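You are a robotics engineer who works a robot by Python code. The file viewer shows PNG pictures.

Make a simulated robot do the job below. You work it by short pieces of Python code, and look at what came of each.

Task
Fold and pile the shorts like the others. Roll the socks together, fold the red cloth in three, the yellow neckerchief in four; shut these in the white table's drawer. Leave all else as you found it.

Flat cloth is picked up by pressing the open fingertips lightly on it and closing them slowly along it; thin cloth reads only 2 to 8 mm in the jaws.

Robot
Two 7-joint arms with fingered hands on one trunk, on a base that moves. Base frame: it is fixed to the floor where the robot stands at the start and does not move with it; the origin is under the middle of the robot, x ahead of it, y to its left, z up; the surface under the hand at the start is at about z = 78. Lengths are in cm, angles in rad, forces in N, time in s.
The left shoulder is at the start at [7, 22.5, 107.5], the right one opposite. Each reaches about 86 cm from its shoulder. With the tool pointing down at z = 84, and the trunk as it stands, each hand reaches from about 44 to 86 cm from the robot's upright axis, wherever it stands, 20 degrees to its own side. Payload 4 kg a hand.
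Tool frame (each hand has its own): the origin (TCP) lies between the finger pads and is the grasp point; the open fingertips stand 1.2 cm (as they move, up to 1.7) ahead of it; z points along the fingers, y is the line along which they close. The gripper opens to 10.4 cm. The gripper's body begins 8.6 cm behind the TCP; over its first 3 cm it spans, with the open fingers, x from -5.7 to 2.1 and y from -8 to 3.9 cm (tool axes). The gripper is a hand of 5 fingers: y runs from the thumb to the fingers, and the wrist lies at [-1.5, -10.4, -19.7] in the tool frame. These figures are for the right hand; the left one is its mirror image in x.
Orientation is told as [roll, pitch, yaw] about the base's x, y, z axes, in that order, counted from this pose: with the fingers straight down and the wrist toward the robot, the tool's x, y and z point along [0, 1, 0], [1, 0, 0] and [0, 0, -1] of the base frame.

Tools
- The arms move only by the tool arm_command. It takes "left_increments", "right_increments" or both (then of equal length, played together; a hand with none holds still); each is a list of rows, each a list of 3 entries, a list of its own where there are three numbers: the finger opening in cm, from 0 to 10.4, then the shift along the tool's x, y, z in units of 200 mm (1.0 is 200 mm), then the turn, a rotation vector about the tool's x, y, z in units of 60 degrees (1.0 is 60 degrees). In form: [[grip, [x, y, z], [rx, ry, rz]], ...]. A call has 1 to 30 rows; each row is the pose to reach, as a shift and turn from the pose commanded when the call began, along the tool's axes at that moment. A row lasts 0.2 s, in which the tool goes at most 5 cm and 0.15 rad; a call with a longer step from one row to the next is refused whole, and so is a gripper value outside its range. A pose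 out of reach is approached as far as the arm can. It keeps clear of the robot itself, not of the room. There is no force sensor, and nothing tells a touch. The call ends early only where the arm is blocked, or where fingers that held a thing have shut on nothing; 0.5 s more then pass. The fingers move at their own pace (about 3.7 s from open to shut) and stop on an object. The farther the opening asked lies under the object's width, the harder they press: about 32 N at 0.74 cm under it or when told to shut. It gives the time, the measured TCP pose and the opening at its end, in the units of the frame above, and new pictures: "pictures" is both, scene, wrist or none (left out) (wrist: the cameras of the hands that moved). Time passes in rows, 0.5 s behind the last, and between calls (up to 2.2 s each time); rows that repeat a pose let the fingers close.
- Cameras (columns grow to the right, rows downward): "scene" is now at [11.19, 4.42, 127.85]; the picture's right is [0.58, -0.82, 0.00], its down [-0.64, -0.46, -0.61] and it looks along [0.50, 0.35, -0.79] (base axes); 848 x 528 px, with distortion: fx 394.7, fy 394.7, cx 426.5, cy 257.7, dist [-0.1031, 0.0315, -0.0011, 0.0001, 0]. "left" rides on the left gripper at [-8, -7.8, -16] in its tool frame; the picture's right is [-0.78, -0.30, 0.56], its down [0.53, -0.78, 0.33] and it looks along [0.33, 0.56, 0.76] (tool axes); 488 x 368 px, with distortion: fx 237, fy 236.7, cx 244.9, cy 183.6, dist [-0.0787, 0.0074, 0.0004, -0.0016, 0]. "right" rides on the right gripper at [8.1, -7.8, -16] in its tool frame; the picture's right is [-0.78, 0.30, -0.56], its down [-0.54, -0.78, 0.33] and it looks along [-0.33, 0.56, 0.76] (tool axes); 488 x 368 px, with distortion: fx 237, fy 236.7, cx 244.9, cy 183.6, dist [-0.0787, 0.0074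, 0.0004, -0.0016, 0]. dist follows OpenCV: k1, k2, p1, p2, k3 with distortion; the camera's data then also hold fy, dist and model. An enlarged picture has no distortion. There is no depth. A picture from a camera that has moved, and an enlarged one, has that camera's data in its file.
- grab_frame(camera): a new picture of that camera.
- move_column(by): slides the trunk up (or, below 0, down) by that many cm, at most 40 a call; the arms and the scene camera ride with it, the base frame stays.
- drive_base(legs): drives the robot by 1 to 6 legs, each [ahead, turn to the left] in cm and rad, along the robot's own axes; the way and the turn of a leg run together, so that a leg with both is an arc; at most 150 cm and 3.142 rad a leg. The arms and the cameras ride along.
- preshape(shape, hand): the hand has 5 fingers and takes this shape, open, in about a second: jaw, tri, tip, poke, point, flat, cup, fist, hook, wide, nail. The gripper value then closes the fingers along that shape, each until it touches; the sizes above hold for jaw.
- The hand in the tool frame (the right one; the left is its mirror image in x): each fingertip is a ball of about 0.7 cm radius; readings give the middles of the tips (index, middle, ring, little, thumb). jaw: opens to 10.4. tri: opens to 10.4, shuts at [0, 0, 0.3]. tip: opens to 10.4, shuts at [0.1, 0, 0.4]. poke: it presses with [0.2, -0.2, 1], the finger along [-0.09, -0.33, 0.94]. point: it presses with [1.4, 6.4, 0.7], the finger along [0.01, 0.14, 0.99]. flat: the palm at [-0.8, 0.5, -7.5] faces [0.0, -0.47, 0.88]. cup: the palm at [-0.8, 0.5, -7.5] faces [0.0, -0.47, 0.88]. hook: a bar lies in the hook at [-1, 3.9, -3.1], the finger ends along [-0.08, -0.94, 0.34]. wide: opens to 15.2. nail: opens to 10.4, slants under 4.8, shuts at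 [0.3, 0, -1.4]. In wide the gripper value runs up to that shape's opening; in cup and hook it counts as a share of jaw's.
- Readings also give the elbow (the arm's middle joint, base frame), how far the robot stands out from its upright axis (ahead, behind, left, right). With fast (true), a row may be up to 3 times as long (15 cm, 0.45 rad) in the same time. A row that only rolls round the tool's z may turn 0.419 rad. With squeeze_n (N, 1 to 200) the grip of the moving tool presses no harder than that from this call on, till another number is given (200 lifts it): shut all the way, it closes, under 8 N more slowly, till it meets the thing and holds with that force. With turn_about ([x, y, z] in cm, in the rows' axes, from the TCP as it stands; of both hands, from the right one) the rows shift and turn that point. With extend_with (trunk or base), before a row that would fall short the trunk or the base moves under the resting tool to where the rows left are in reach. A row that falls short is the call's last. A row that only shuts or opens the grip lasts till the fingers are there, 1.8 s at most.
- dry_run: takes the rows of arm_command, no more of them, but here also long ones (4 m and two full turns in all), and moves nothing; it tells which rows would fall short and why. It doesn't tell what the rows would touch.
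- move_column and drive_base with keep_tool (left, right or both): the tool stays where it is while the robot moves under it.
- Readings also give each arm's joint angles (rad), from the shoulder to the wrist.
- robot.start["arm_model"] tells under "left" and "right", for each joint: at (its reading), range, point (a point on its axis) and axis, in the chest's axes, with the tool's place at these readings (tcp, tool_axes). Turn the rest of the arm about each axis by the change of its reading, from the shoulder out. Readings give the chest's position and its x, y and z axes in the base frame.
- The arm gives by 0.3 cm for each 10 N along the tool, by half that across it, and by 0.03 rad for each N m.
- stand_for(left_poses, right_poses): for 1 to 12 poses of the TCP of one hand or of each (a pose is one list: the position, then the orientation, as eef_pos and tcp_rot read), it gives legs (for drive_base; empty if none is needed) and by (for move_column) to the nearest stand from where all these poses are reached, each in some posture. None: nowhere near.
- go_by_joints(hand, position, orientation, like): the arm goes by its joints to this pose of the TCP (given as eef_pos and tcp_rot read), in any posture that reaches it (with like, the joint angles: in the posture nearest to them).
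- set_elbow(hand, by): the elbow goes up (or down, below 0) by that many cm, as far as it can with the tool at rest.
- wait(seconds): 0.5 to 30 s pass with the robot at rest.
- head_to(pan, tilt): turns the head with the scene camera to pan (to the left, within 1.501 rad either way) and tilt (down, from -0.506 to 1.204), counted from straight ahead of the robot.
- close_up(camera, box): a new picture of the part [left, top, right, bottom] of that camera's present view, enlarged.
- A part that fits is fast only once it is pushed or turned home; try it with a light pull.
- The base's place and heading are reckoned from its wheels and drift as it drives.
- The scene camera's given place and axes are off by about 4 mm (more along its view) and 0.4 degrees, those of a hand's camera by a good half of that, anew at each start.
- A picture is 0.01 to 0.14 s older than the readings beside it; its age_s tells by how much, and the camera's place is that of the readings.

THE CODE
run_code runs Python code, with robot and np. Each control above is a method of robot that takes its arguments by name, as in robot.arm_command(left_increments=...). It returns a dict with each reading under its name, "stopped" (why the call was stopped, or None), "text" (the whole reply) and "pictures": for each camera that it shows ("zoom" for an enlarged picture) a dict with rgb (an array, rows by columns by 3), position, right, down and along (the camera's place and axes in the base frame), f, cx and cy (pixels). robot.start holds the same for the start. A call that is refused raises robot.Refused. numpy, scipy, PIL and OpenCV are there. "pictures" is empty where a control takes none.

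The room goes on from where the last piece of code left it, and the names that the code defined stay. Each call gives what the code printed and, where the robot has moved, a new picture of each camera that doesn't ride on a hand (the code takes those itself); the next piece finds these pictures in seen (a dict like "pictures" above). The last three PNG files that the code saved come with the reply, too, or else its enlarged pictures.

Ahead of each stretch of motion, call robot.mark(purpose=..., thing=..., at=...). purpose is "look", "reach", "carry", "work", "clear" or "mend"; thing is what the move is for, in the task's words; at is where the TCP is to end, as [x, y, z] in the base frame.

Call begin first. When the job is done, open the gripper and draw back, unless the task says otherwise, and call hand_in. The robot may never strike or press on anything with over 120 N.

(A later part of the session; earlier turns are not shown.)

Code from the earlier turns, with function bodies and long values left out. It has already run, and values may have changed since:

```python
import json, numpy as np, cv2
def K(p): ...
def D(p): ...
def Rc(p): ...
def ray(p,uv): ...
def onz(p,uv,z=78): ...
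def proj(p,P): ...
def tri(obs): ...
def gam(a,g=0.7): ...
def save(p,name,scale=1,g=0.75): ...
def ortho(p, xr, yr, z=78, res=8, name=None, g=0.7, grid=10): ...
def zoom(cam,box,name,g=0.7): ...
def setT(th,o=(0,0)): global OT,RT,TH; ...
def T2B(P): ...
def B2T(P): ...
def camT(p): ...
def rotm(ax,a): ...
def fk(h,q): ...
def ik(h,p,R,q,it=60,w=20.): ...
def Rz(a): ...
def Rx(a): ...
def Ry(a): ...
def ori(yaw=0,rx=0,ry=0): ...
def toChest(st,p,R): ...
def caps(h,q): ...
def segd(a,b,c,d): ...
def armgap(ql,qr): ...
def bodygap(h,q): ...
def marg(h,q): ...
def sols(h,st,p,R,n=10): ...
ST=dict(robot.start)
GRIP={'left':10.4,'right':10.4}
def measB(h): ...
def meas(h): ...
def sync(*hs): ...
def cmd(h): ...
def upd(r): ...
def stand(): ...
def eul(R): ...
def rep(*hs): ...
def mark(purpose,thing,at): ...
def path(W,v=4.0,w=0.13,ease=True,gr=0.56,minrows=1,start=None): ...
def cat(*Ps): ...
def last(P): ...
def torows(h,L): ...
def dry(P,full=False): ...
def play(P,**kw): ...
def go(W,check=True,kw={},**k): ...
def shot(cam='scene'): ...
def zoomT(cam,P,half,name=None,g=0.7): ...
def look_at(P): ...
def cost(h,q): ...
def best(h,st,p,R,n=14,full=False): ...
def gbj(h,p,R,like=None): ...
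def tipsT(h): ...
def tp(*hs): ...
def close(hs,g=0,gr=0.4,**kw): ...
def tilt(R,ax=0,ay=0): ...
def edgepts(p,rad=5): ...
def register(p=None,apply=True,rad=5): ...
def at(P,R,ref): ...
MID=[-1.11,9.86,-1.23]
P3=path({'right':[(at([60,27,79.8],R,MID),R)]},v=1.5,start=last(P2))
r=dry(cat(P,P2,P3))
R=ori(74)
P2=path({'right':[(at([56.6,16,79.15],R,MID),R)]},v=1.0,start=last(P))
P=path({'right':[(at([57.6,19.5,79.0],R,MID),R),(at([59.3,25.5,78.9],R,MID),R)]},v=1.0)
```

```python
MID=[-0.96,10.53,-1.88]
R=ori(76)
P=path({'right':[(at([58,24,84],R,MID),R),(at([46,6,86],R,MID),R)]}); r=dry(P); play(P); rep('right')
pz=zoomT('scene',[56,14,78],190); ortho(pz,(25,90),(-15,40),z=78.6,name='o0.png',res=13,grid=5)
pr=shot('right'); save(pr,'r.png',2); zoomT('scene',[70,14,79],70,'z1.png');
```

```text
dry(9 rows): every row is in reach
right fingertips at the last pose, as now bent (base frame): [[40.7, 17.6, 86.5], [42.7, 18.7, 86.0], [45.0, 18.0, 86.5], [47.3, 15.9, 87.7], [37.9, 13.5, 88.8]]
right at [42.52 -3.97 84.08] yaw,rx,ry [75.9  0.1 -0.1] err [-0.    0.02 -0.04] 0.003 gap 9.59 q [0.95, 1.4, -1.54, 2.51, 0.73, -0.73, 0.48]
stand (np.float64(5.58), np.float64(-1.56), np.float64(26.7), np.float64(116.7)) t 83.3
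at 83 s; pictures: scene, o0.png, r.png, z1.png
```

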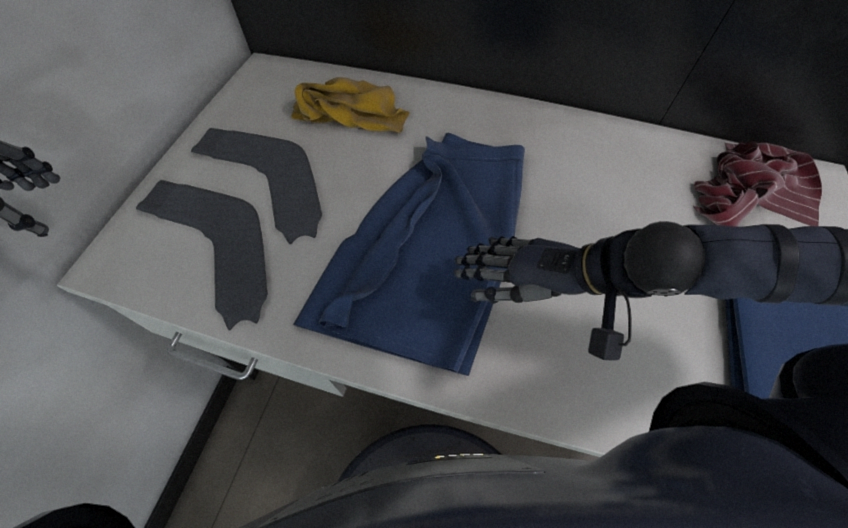

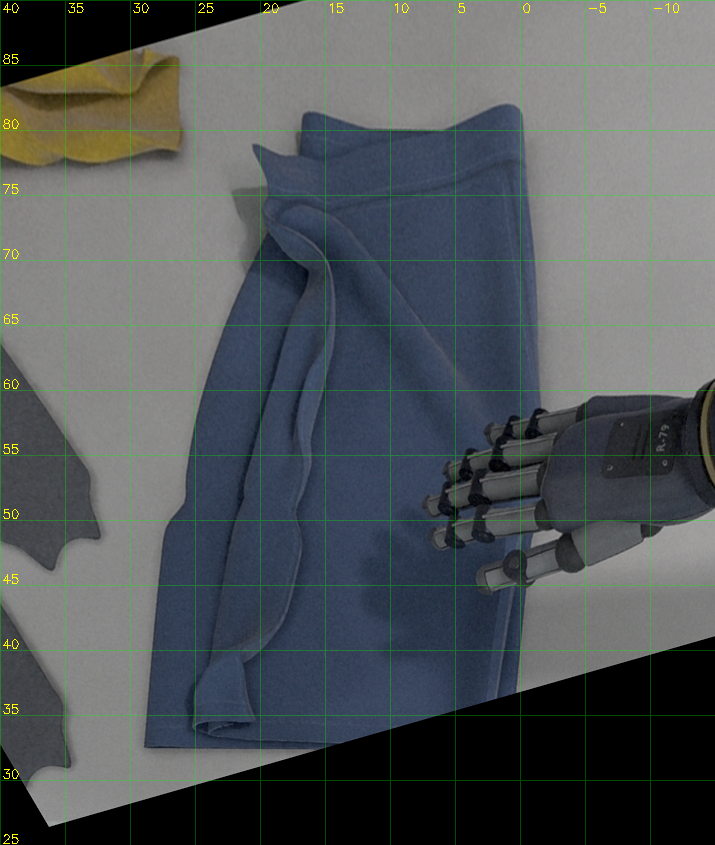

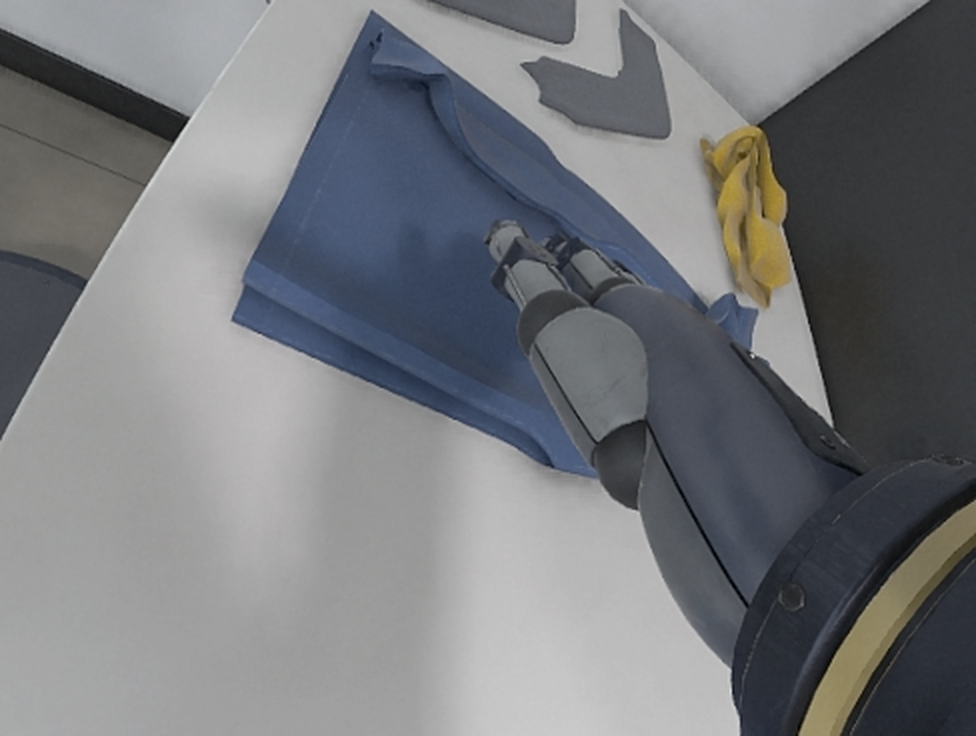

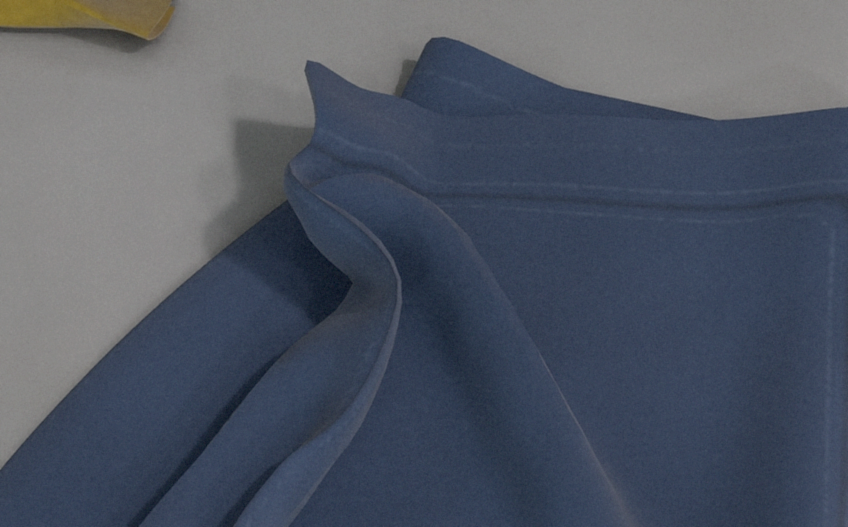

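```python
R=ori(80)
P=path({'right':[(at([60,8,82],R,MID),R),(at([61,11.5,79.4],R,MID),R)]})
P2=path({'right':[(at([61,19,79.25],R,MID),R),(at([61,26.5,79.15],R,MID),R)]},v=1.2,start=last(P))
r=dry(cat(P,P2))
if 'every row' in r['text']:
    play(cat(P,P2)); rep('right'); tp('right')
    pz=zoomT('scene',[56,14,78],150,'z1.png'); save(shot('right'),'r.png',2)
```

```text
dry(22 rows): every row is in reach
right fingertips at the last pose, as now bent (base frame): [[49.3, 41.4, 79.7], [51.3, 42.6, 79.2], [53.7, 42.1, 79.7], [56.1, 40.1, 80.9], [46.9, 37.1, 82.0]]
right at [58.21 16.32 77.3 ] yaw,rx,ry [80.1  0.   0. ] err [-0.02  0.02  0.03] 0.001 gap 9.59 q [1.12, 0.65, -1.54, 1.6, 1.16, -0.7, 0.08]
stand (np.float64(5.6), np.float64(-1.52), np.float64(26.69), np.float64(116.61)) t 88.0
right tips [[1.06, 9.62, -2.32], [-1.22, 10.61, -1.92], [-3.3, 9.76, -2.44], [-5.54, 7.66, -3.6], [4.05, 5.66, -4.68]] low z [78.92 78.52 79.04 80.2  81.28]
at 88 s; pictures: scene, z1.png, r.png
```

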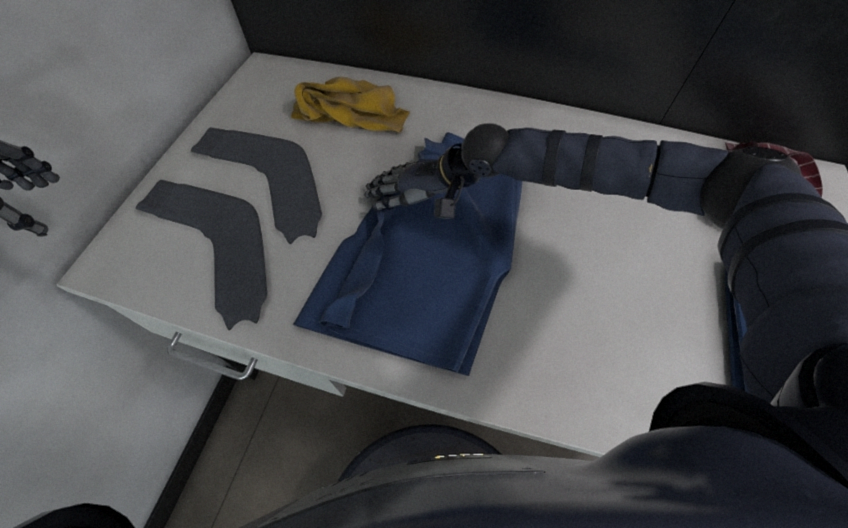

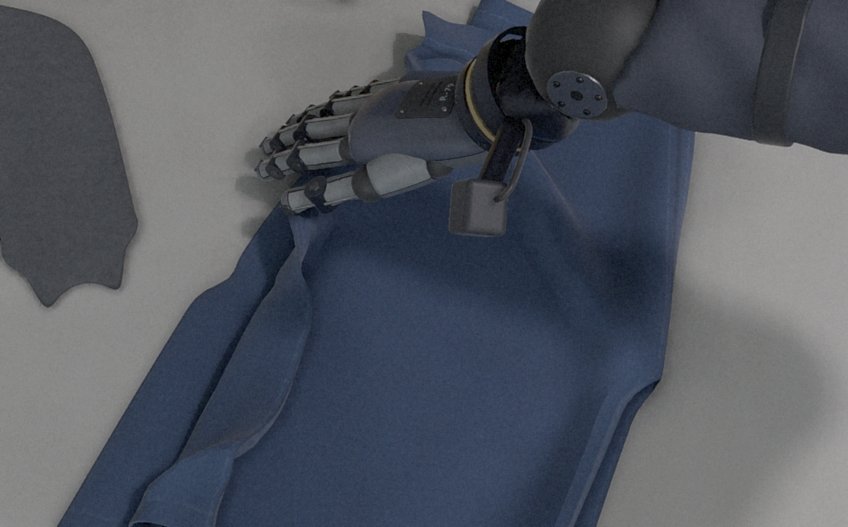

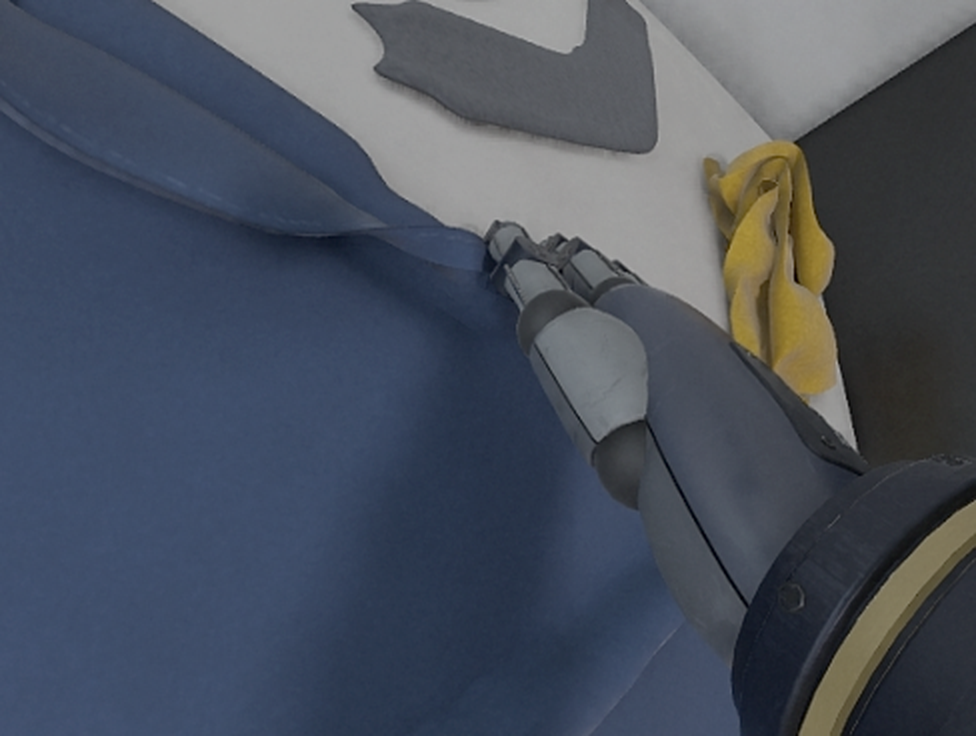

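```python
R=ori(84)
def stroke(a,b,R,za=79.4,zb=79.15,up=3.5,ref=None,h='right',v=1.3):
    ref=MID if ref is None else ref
    p0,Rq=cmd(h); c=p0+Rq@np.array(ref); a=np.array(a,float);b=np.array(b,float)
    P=path({h:[(at(c+[0,0,up]+0.2*np.r_[a-c[:2],0],Rq,ref),Rq),(at(np.r_[a-(b-a)*0.08,za+up*0.8],R,ref),R),(at(np.r_[a,za],R,ref),R)]})
    P2=path({h:[(at(np.r_[b,zb],R,ref),R)]},v=v,start=last(P))
    return cat(P,P2)
P=stroke([49.5,15],[48,30.5],R,up=4.5); r=dry(P)
if 'every row' in r['text']:
    play(P); rep('right')
    pz=zoomT('scene',[56,14,78],150,'z1.png'); save(shot('right'),'r.png',2)
```

```text
dry(22 rows): every row is in reach
right fingertips at the last pose, as now bent (base frame): [[35.8, 41.4, 79.7], [37.8, 42.8, 79.2], [40.1, 42.4, 79.7], [42.7, 40.7, 80.9], [33.7, 37.0, 82.0]]
right at [45.96 20.14 77.24] yaw,rx,ry [83.9 -0.2  0. ] err [ 0.01  0.01 -0.03] 0.005 gap 9.59 q [1.03, 0.54, -1.54, 1.83, 0.8, -0.86, 0.44]
stand (np.float64(5.6), np.float64(-1.51), np.float64(26.69), np.float64(116.64)) t 92.7
at 93 s; pictures: scene, z1.png, r.png
```

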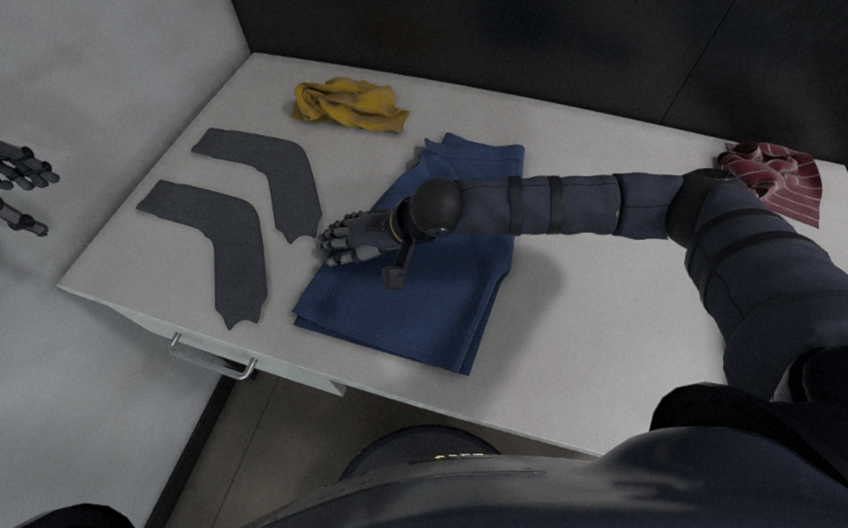

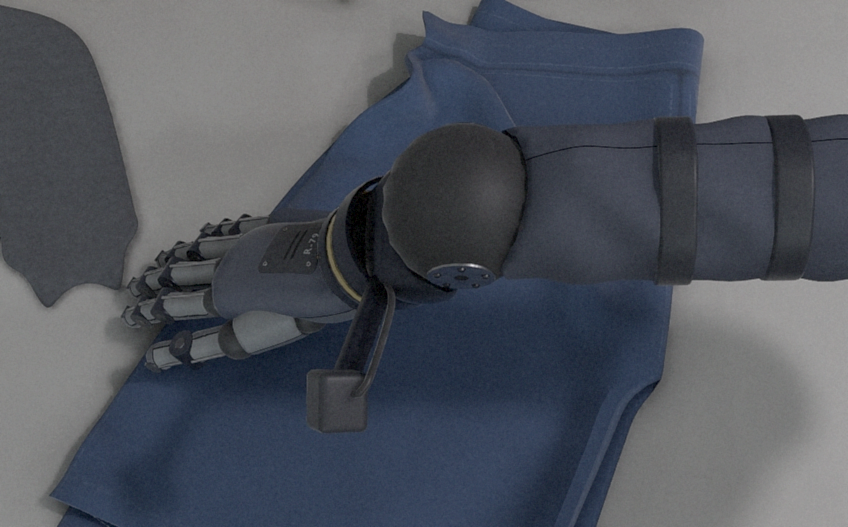

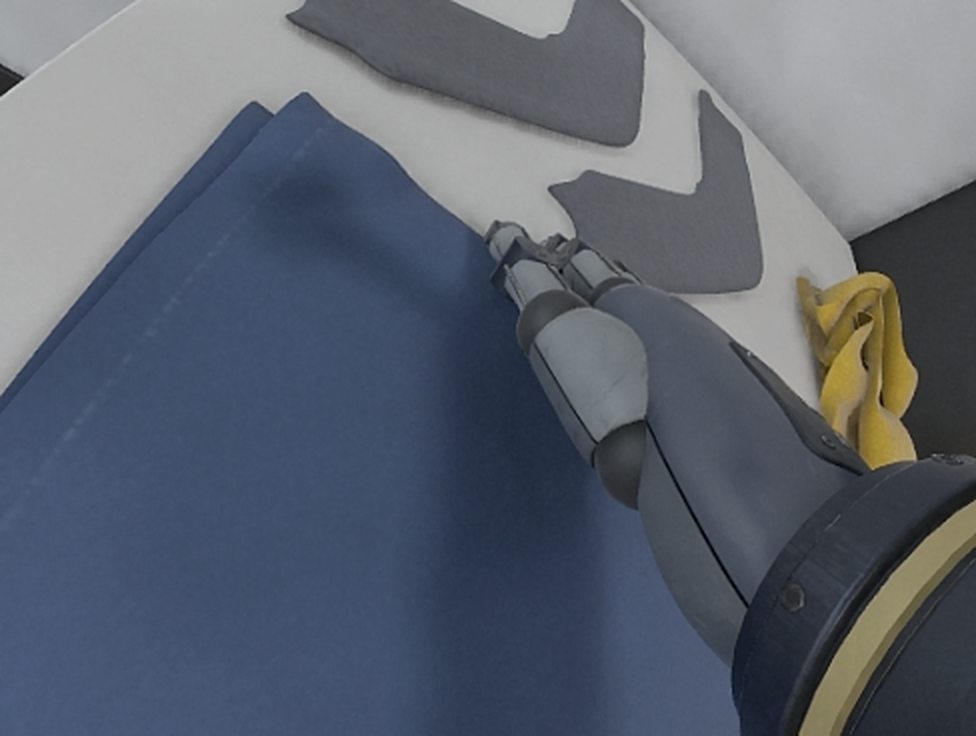

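```python
R2=ori(50)
P=path({'right':[(at([49,28,84],R,MID),R),(at([66,-2,90],R2,MID),R2)]}); r=dry(P); play(P); rep('right')
pz=zoomT('scene',[56,14,78],190); ortho(pz,(25,90),(-15,40),z=78.6,name='o0.png',res=13,grid=5)
pr=shot('right'); save(pr,'r.png',2); zoomT('scene',[70,14,79],70,'z1.png');
```

```text
dry(11 rows): every row is in reach
right fingertips at the last pose, as now bent (base frame): [[61.9, 16.6, 90.5], [64.3, 16.6, 90.0], [66.0, 15.0, 90.5], [67.1, 12.1, 91.7], [57.6, 14.1, 92.8]]
right at [58.5  -9.46 88.14] yaw,rx,ry [49.9 -0.1 -0.1] err [ 0.   -0.01  0.02] 0.002 gap 9.59 q [1.06, 1.5, -1.36, 2.22, 1.06, -0.76, 0.49]
stand (np.float64(5.61), np.float64(-1.53), np.float64(26.7), np.float64(116.68)) t 95.5
at 96 s; pictures: scene, o0.png, r.png, z1.png
```

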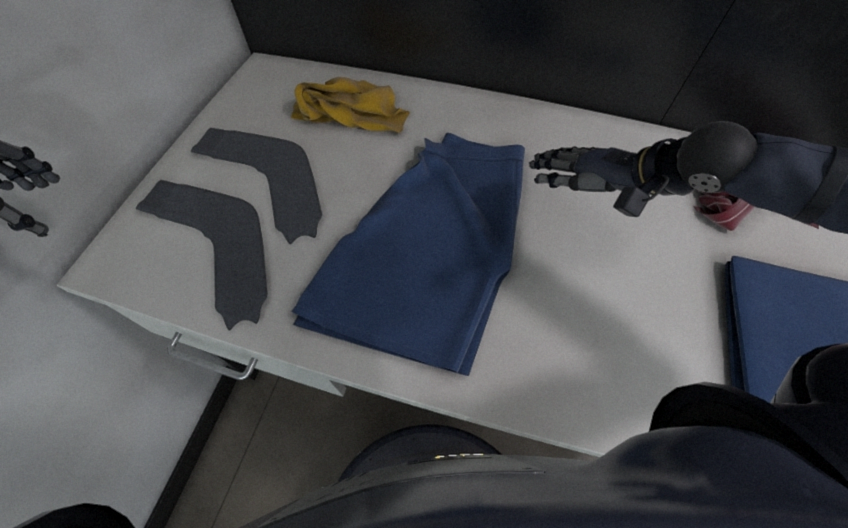

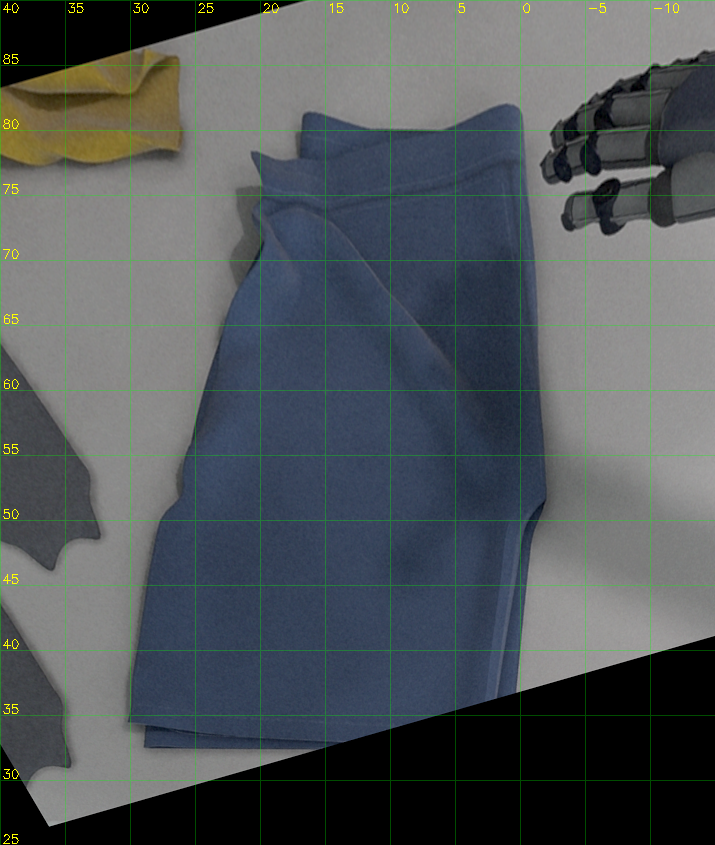

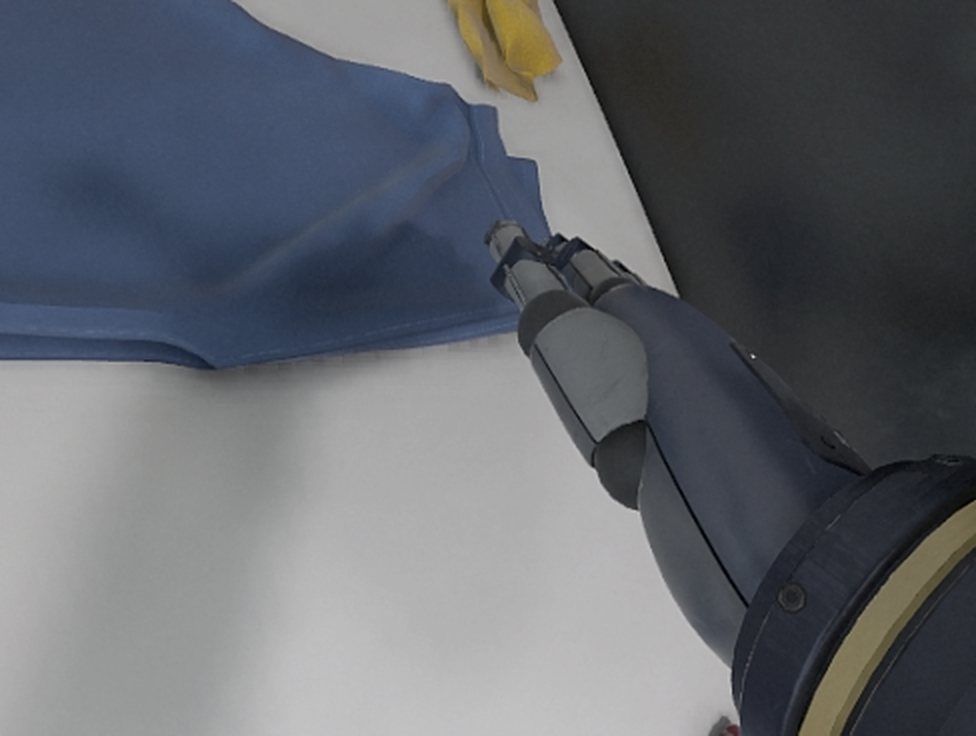

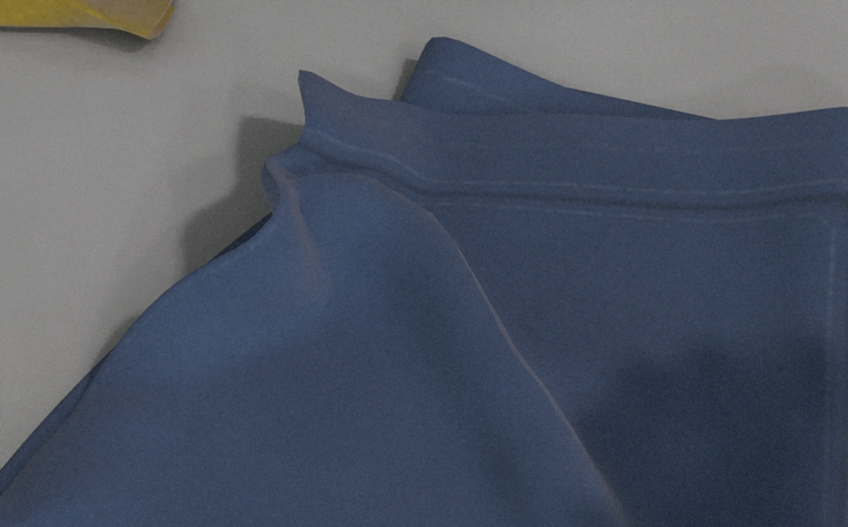

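```python
R=ori(25)
mark('work','shorts',at([79,12.5,79.2],R,MID))
P=path({'right':[(at([73.5,13,84],R,MID),R),(at([74.3,14,79.2],R,MID),R)]})
P2=path({'right':[(at([78.8,12.6,79.2],R,MID),R)]},v=0.8,start=last(P))
r=dry(cat(P,P2))
if 'every row' in r['text']:
    play(cat(P,P2)); rep('right'); tp('right')
    zoomT('scene',[70,14,79],90,'z1.png'); save(shot('right'),'r.png',2)
```

```text
dry(17 rows): every row is in reach
right fingertips at the last pose, as now bent (base frame): [[70.2, 35.2, 79.8], [72.4, 34.2, 79.3], [73.3, 32.0, 79.8], [73.1, 28.9, 81.0], [65.3, 34.7, 82.1]]
right at [68.88  9.   77.38] yaw,rx,ry [25.2 -0.2 -0.1] err [ 0.03 -0.02  0.06] 0.006 gap 9.59 q [1.05, 0.7, -1.43, 1.57, 0.59, -1.03, 1.13]
stand (np.float64(5.6), np.float64(-1.53), np.float64(26.69), np.float64(116.67)) t 99.3
right tips [[1.06, 9.62, -2.32], [-1.02, 10.64, -2.0], [-3.3, 9.76, -2.44], [-5.54, 7.66, -3.6], [4.05, 5.66, -4.68]] low z [79.   78.68 79.13 80.3  81.34]
at 99 s; pictures: scene, z1.png, r.png
```

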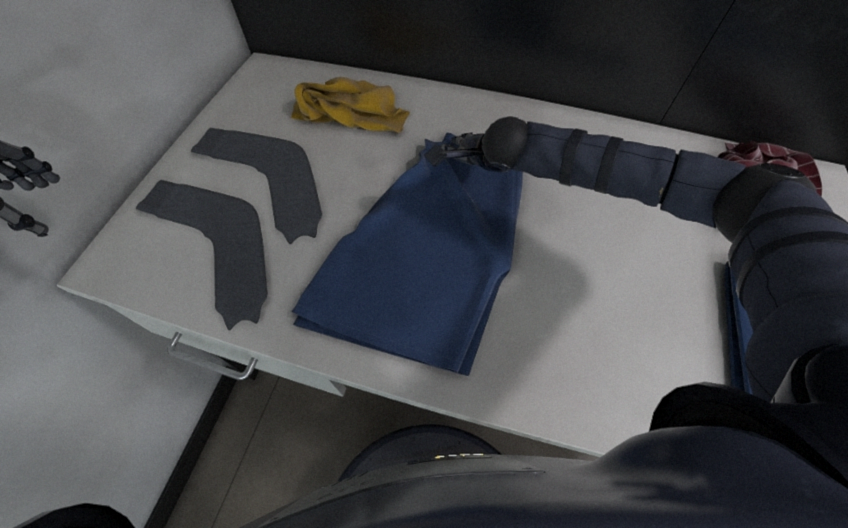

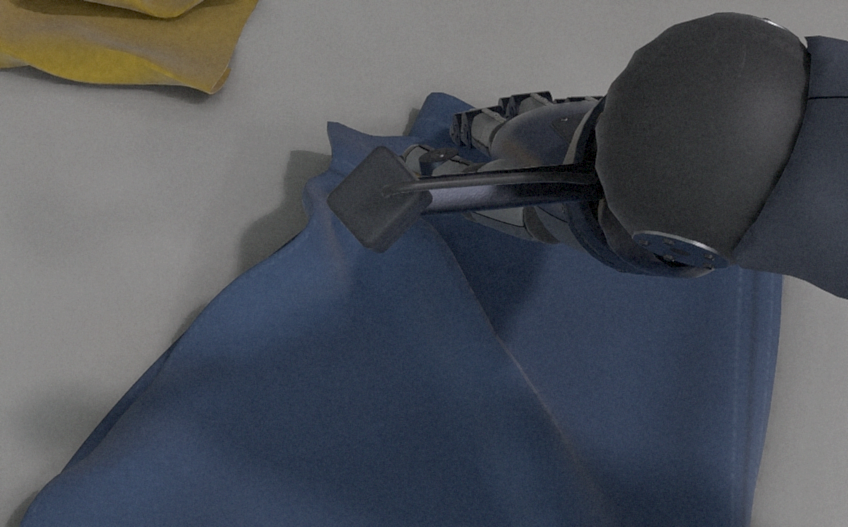

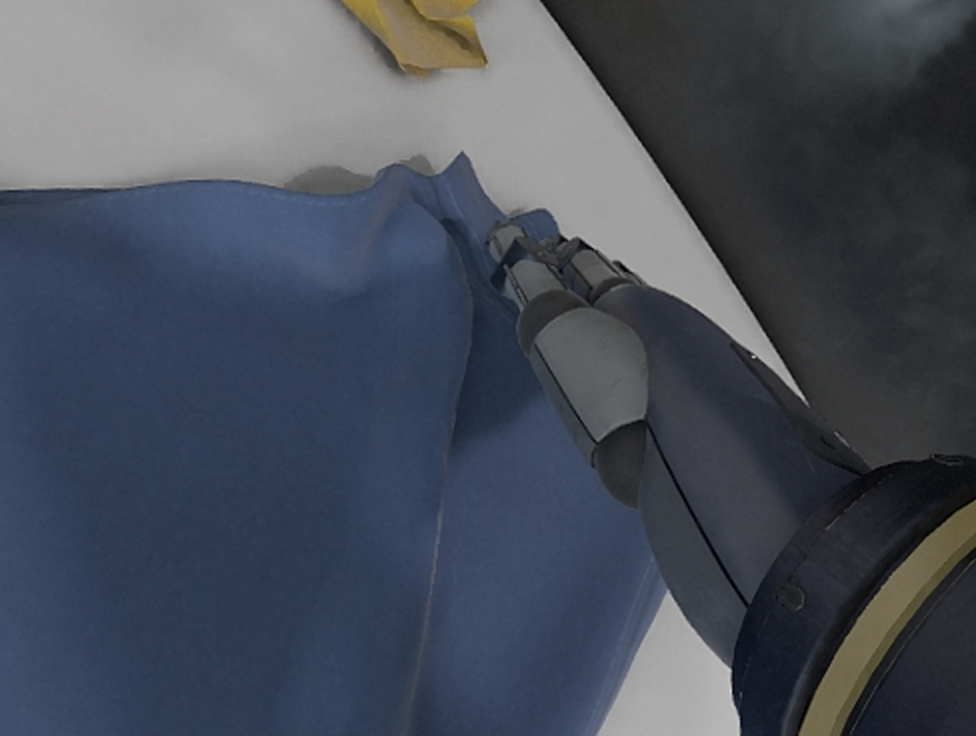

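```python
pr=shot('right'); z1=zoomT('scene',[75,16,79],50,'z1.png'); z2=zoomT('right',[75,17,80],45,'r.png')
print(z1['rgb'].shape,z2['rgb'].shape)
```

```text
(527, 848, 3) (372, 488, 3)
at 99 s; pictures: z1.png, r.png
```

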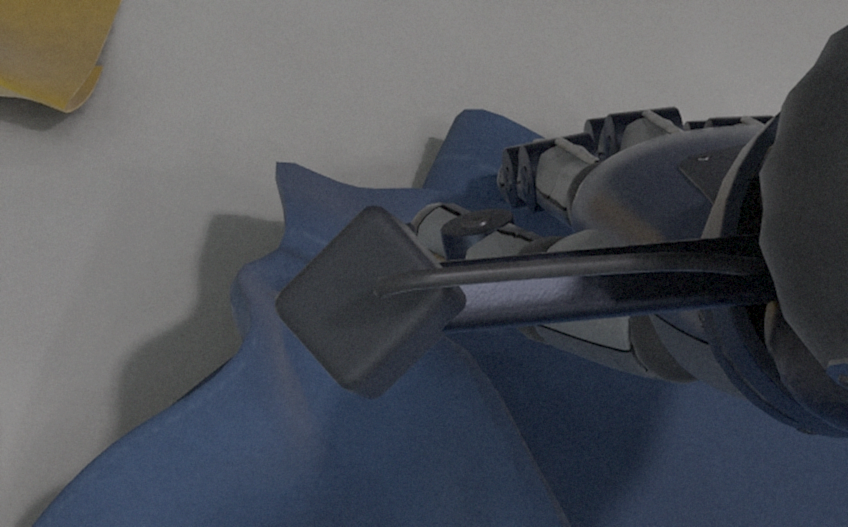

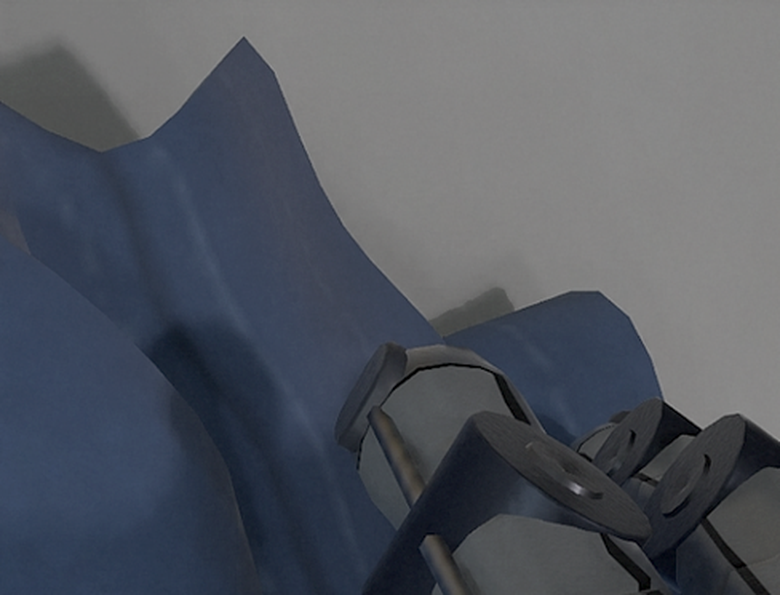

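```python
print(tri([(z1,(277,162)),(z2,(244/1.6,37/1.6))]))
print(tri([(z1,(465,110)),(z2,(590/1.6,291/1.6))]))
print(tri([(z1,(281,243)),(z2,(135/1.6,143/1.6))]))
print(tri([(z1,(233,290)),(pr,(398/2,164/2))]))
for y in (60,75,90):
    print(y,best('right',stand(),[74,17.5,79.6],ori(y)),best('right',stand(),[78,15,80.5],ori(y)))
```

```text
(array([77.57978283, 20.74979249, 78.75689564]), [0.33, 0.33])
(array([84.49747795, 17.29056249, 75.73263481]), [0.04, 0.04])
(array([73.26786587, 19.29065808, 80.32058964]), [0.27, 0.27])
(array([70.09045151, 19.4032246 , 81.84060861]), [0.15, 0.15])
60 ([0.87, 0.29, -0.65, 1.04, 0.8, -1.06, -0.24], 0.69, 27.1) ([0.95, 0.31, -0.64, 0.88, 0.91, -1.04, -0.38], 0.71, 28.5)
75 ([0.9, 0.22, -0.5, 0.9, 0.9, -1.15, -0.67], 0.62, 26.5) ([1.03, 0.26, -0.62, 0.68, 1.1, -1.1, -0.8], 0.65, 28.8)
90 ([1.0, 0.18, -0.49, 0.66, 1.05, -1.23, -1.05], 0.58, 27.1) ([1.23, 0.12, -0.44, 0.19, 1.1, -1.18, -1.33], 0.15, 28.4)
at 99 s; pictures: none, as the robot has not moved
```

```python
R=tilt(ori(25),30)
print((R@np.array([0,0.88,0.47])).round(2))
P=path({'right':[(at([78,14,83.5],ori(25),MID),ori(25)),(at([73.5,23,84],R,MID),R),(at([73.2,23.3,79.3],R,MID),R)]})
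P2=path({'right':[(at([77.2,18.0,79.35],R,MID),R)]},v=0.9,start=last(P))
r=dry(cat(P,P2))
if 'every row' in r['text']:
    play(cat(P,P2)); rep('right'); tp('right')
    zoomT('scene',[70,14,79],90,'z1.png'); save(shot('right'),'r.png',2)
```

```text
[ 0.48  0.22 -0.85]
dry(21 rows): every row is in reach
right fingertips at the last pose, as now bent (base frame): [[67.4, 40.1, 80.3], [69.4, 38.9, 79.5], [70.5, 37.0, 80.2], [71.0, 34.4, 82.3], [63.8, 40.8, 84.3]]
right at [67.71 14.63 82.99] yaw,rx,ry [ 22.  -12.2  27.6] err [0.03 0.02 0.  ] 0.001 gap 9.59 q [1.26, 0.34, -1.34, 1.0, 1.18, -1.42, 0.67]
stand (np.float64(5.61), np.float64(-1.53), np.float64(26.69), np.float64(116.6)) t 103.8
right tips [[1.06, 9.62, -2.32], [-1.02, 10.64, -2.0], [-3.3, 9.76, -2.44], [-5.54, 7.66, -3.6], [4.05, 5.66, -4.68]] low z [79.49 78.7  79.52 81.57 83.51]
at 104 s; pictures: scene, z1.png, r.png
```

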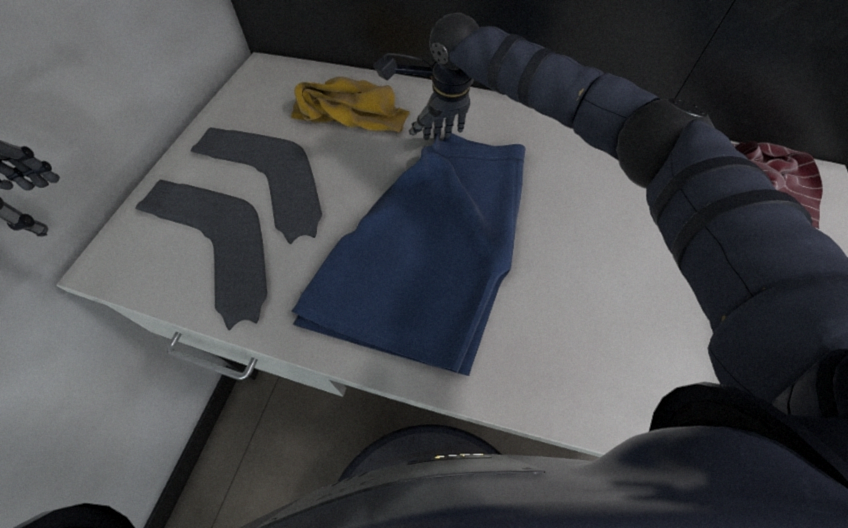

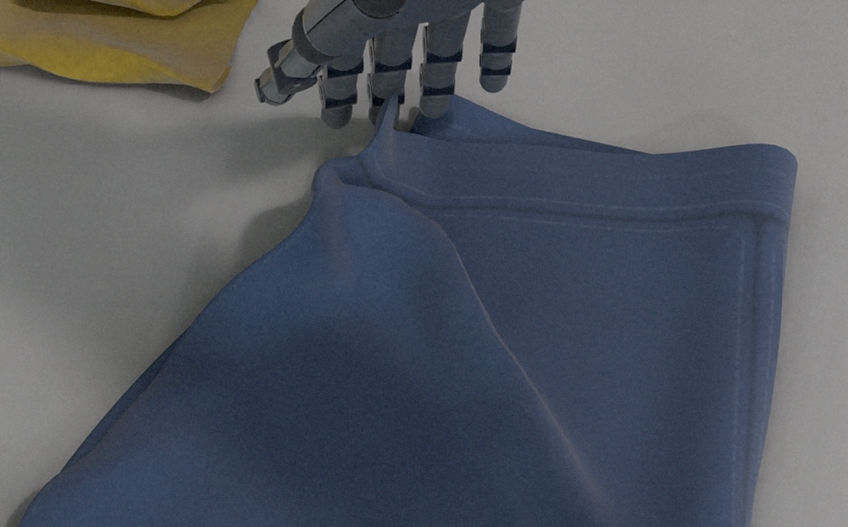

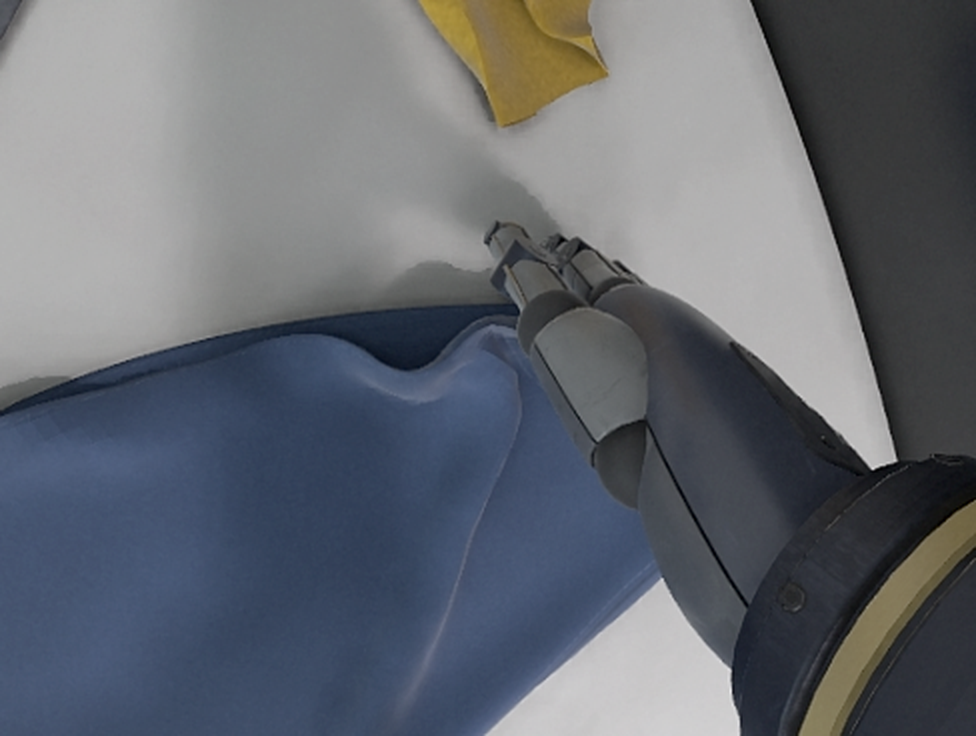

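```python
mark('reach','shorts',[74.6,18.8,79.5])
go({'right':[(at([75.5,21,83],R,MID),R),([73.5,18,87],ori(65))]})
upd(robot.preshape(shape='jaw',hand='right')); GRIP['right']=10.4
P=path({'right':[([74.3,18.6,84],ori(75),6)]}); play(P); rep('right')
z1=zoomT('scene',[75,16,79],70,'z1.png'); pr=shot('right'); save(pr,'r.png',2); ortho(pr,(60,90),(0,32),z=79.5,name='o1.png',res=22,grid=5);
```

```text
right at [74.25 18.6  84.02] yaw,rx,ry [75.  -0.2 -0.1] err [-0.05  0.    0.02] 0.004 gap 5.81 q [1.18, 0.4, -1.18, 0.93, 1.42, -0.95, -0.47]
stand (np.float64(5.6), np.float64(-1.52), np.float64(26.69), np.float64(116.6)) t 110.8
at 111 s; pictures: scene, z1.png, r.png, o1.png
```

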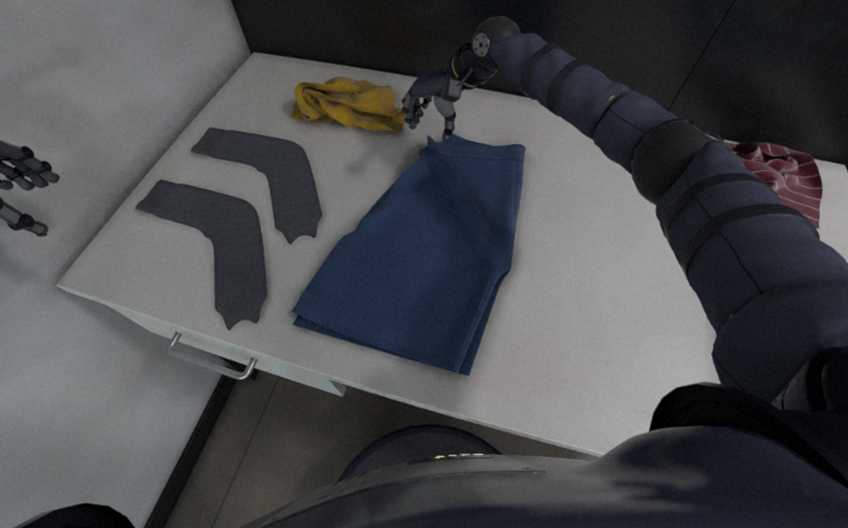

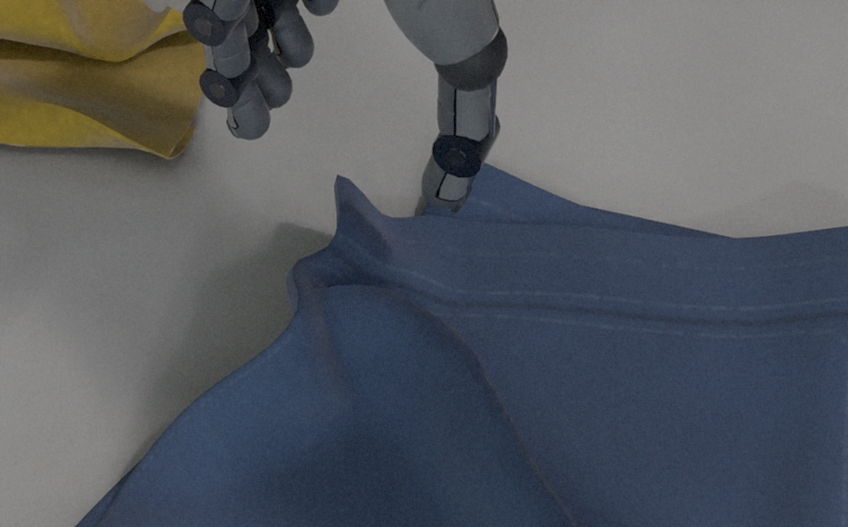

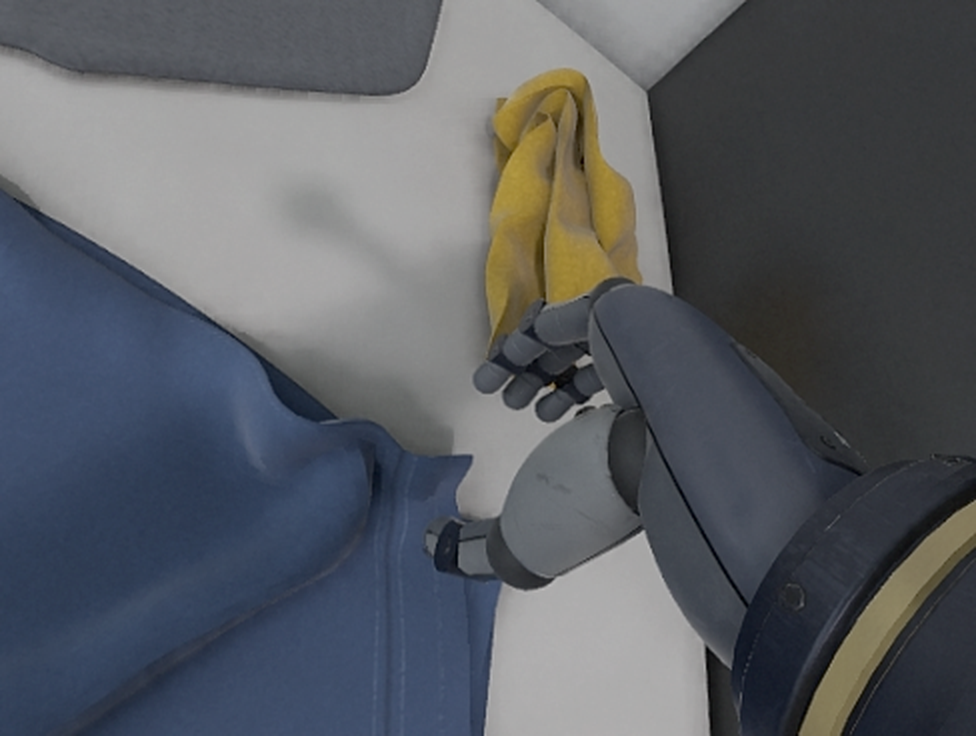

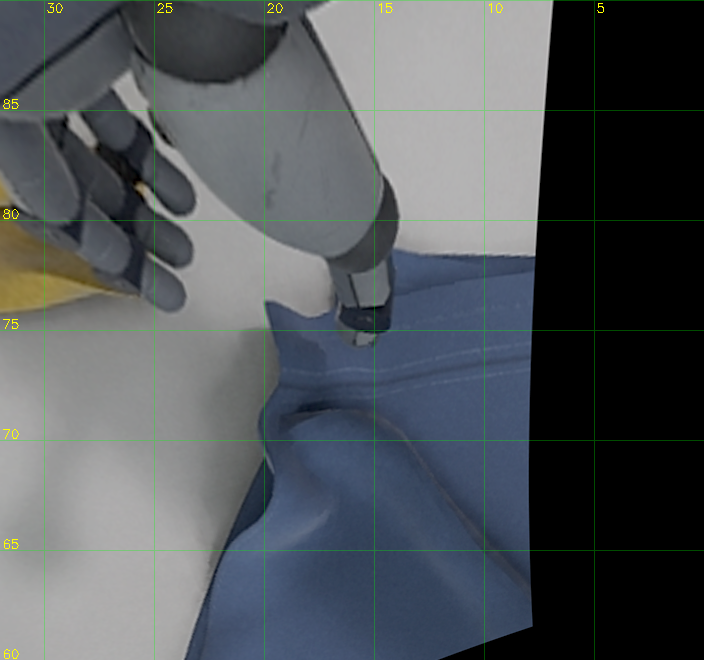

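```python
print(tri([(z1,(339,176)),(pr,(472/2,455/2))]))
P=path({'right':[([74.3,18.3,79.65],ori(75),5.5)]},v=2); play(P); close(['right']); rep('right'); tp('right')
zoomT('right',[74.3,18.3,79],90,'r0.png')
if ST['right_finger_gap']>0.1:
    mark('work','shorts',[78.3,15.6,80.5])
    go({'right':[([75.5,17.5,81],ori(73)),([78.5,15.6,80.6],ori(68))]},v=1.0); rep('right')
zoomT('scene',[70,12,79],90,'z1.png'); save(shot('right'),'r.png',2)
```

```text
(array([74.1468327 , 18.75976655, 83.25366302]), [0.03, 0.03])
right at [74.33 18.35 79.68] yaw,rx,ry [74.9 -0.3 -0.1] err [0.03 0.05 0.03] 0.005 gap 0.59 q [1.12, 0.37, -1.16, 0.84, 1.43, -0.89, -0.56]
stand (np.float64(5.6), np.float64(-1.53), np.float64(26.69), np.float64(116.6)) t 116.5
right tips [[0.92, 1.44, 0.45], [-1.06, 0.92, 0.23], [-2.75, 0.72, 0.0], [-4.29, 0.77, -1.18], [0.35, 0.22, -0.08]] low z [78.52 78.75 78.98 80.17 79.06]
right at [78.47 15.63 80.62] yaw,rx,ry [67.9  0.   0. ] err [-0.03  0.03  0.02] 0.001 gap 0.35 q [1.16, 0.37, -1.16, 0.73, 1.46, -0.87, -0.55]
stand (np.float64(5.61), np.float64(-1.51), np.float64(26.69), np.float64(116.64)) t 118.5
at 119 s; pictures: scene, r0.png, z1.png, r.png
```

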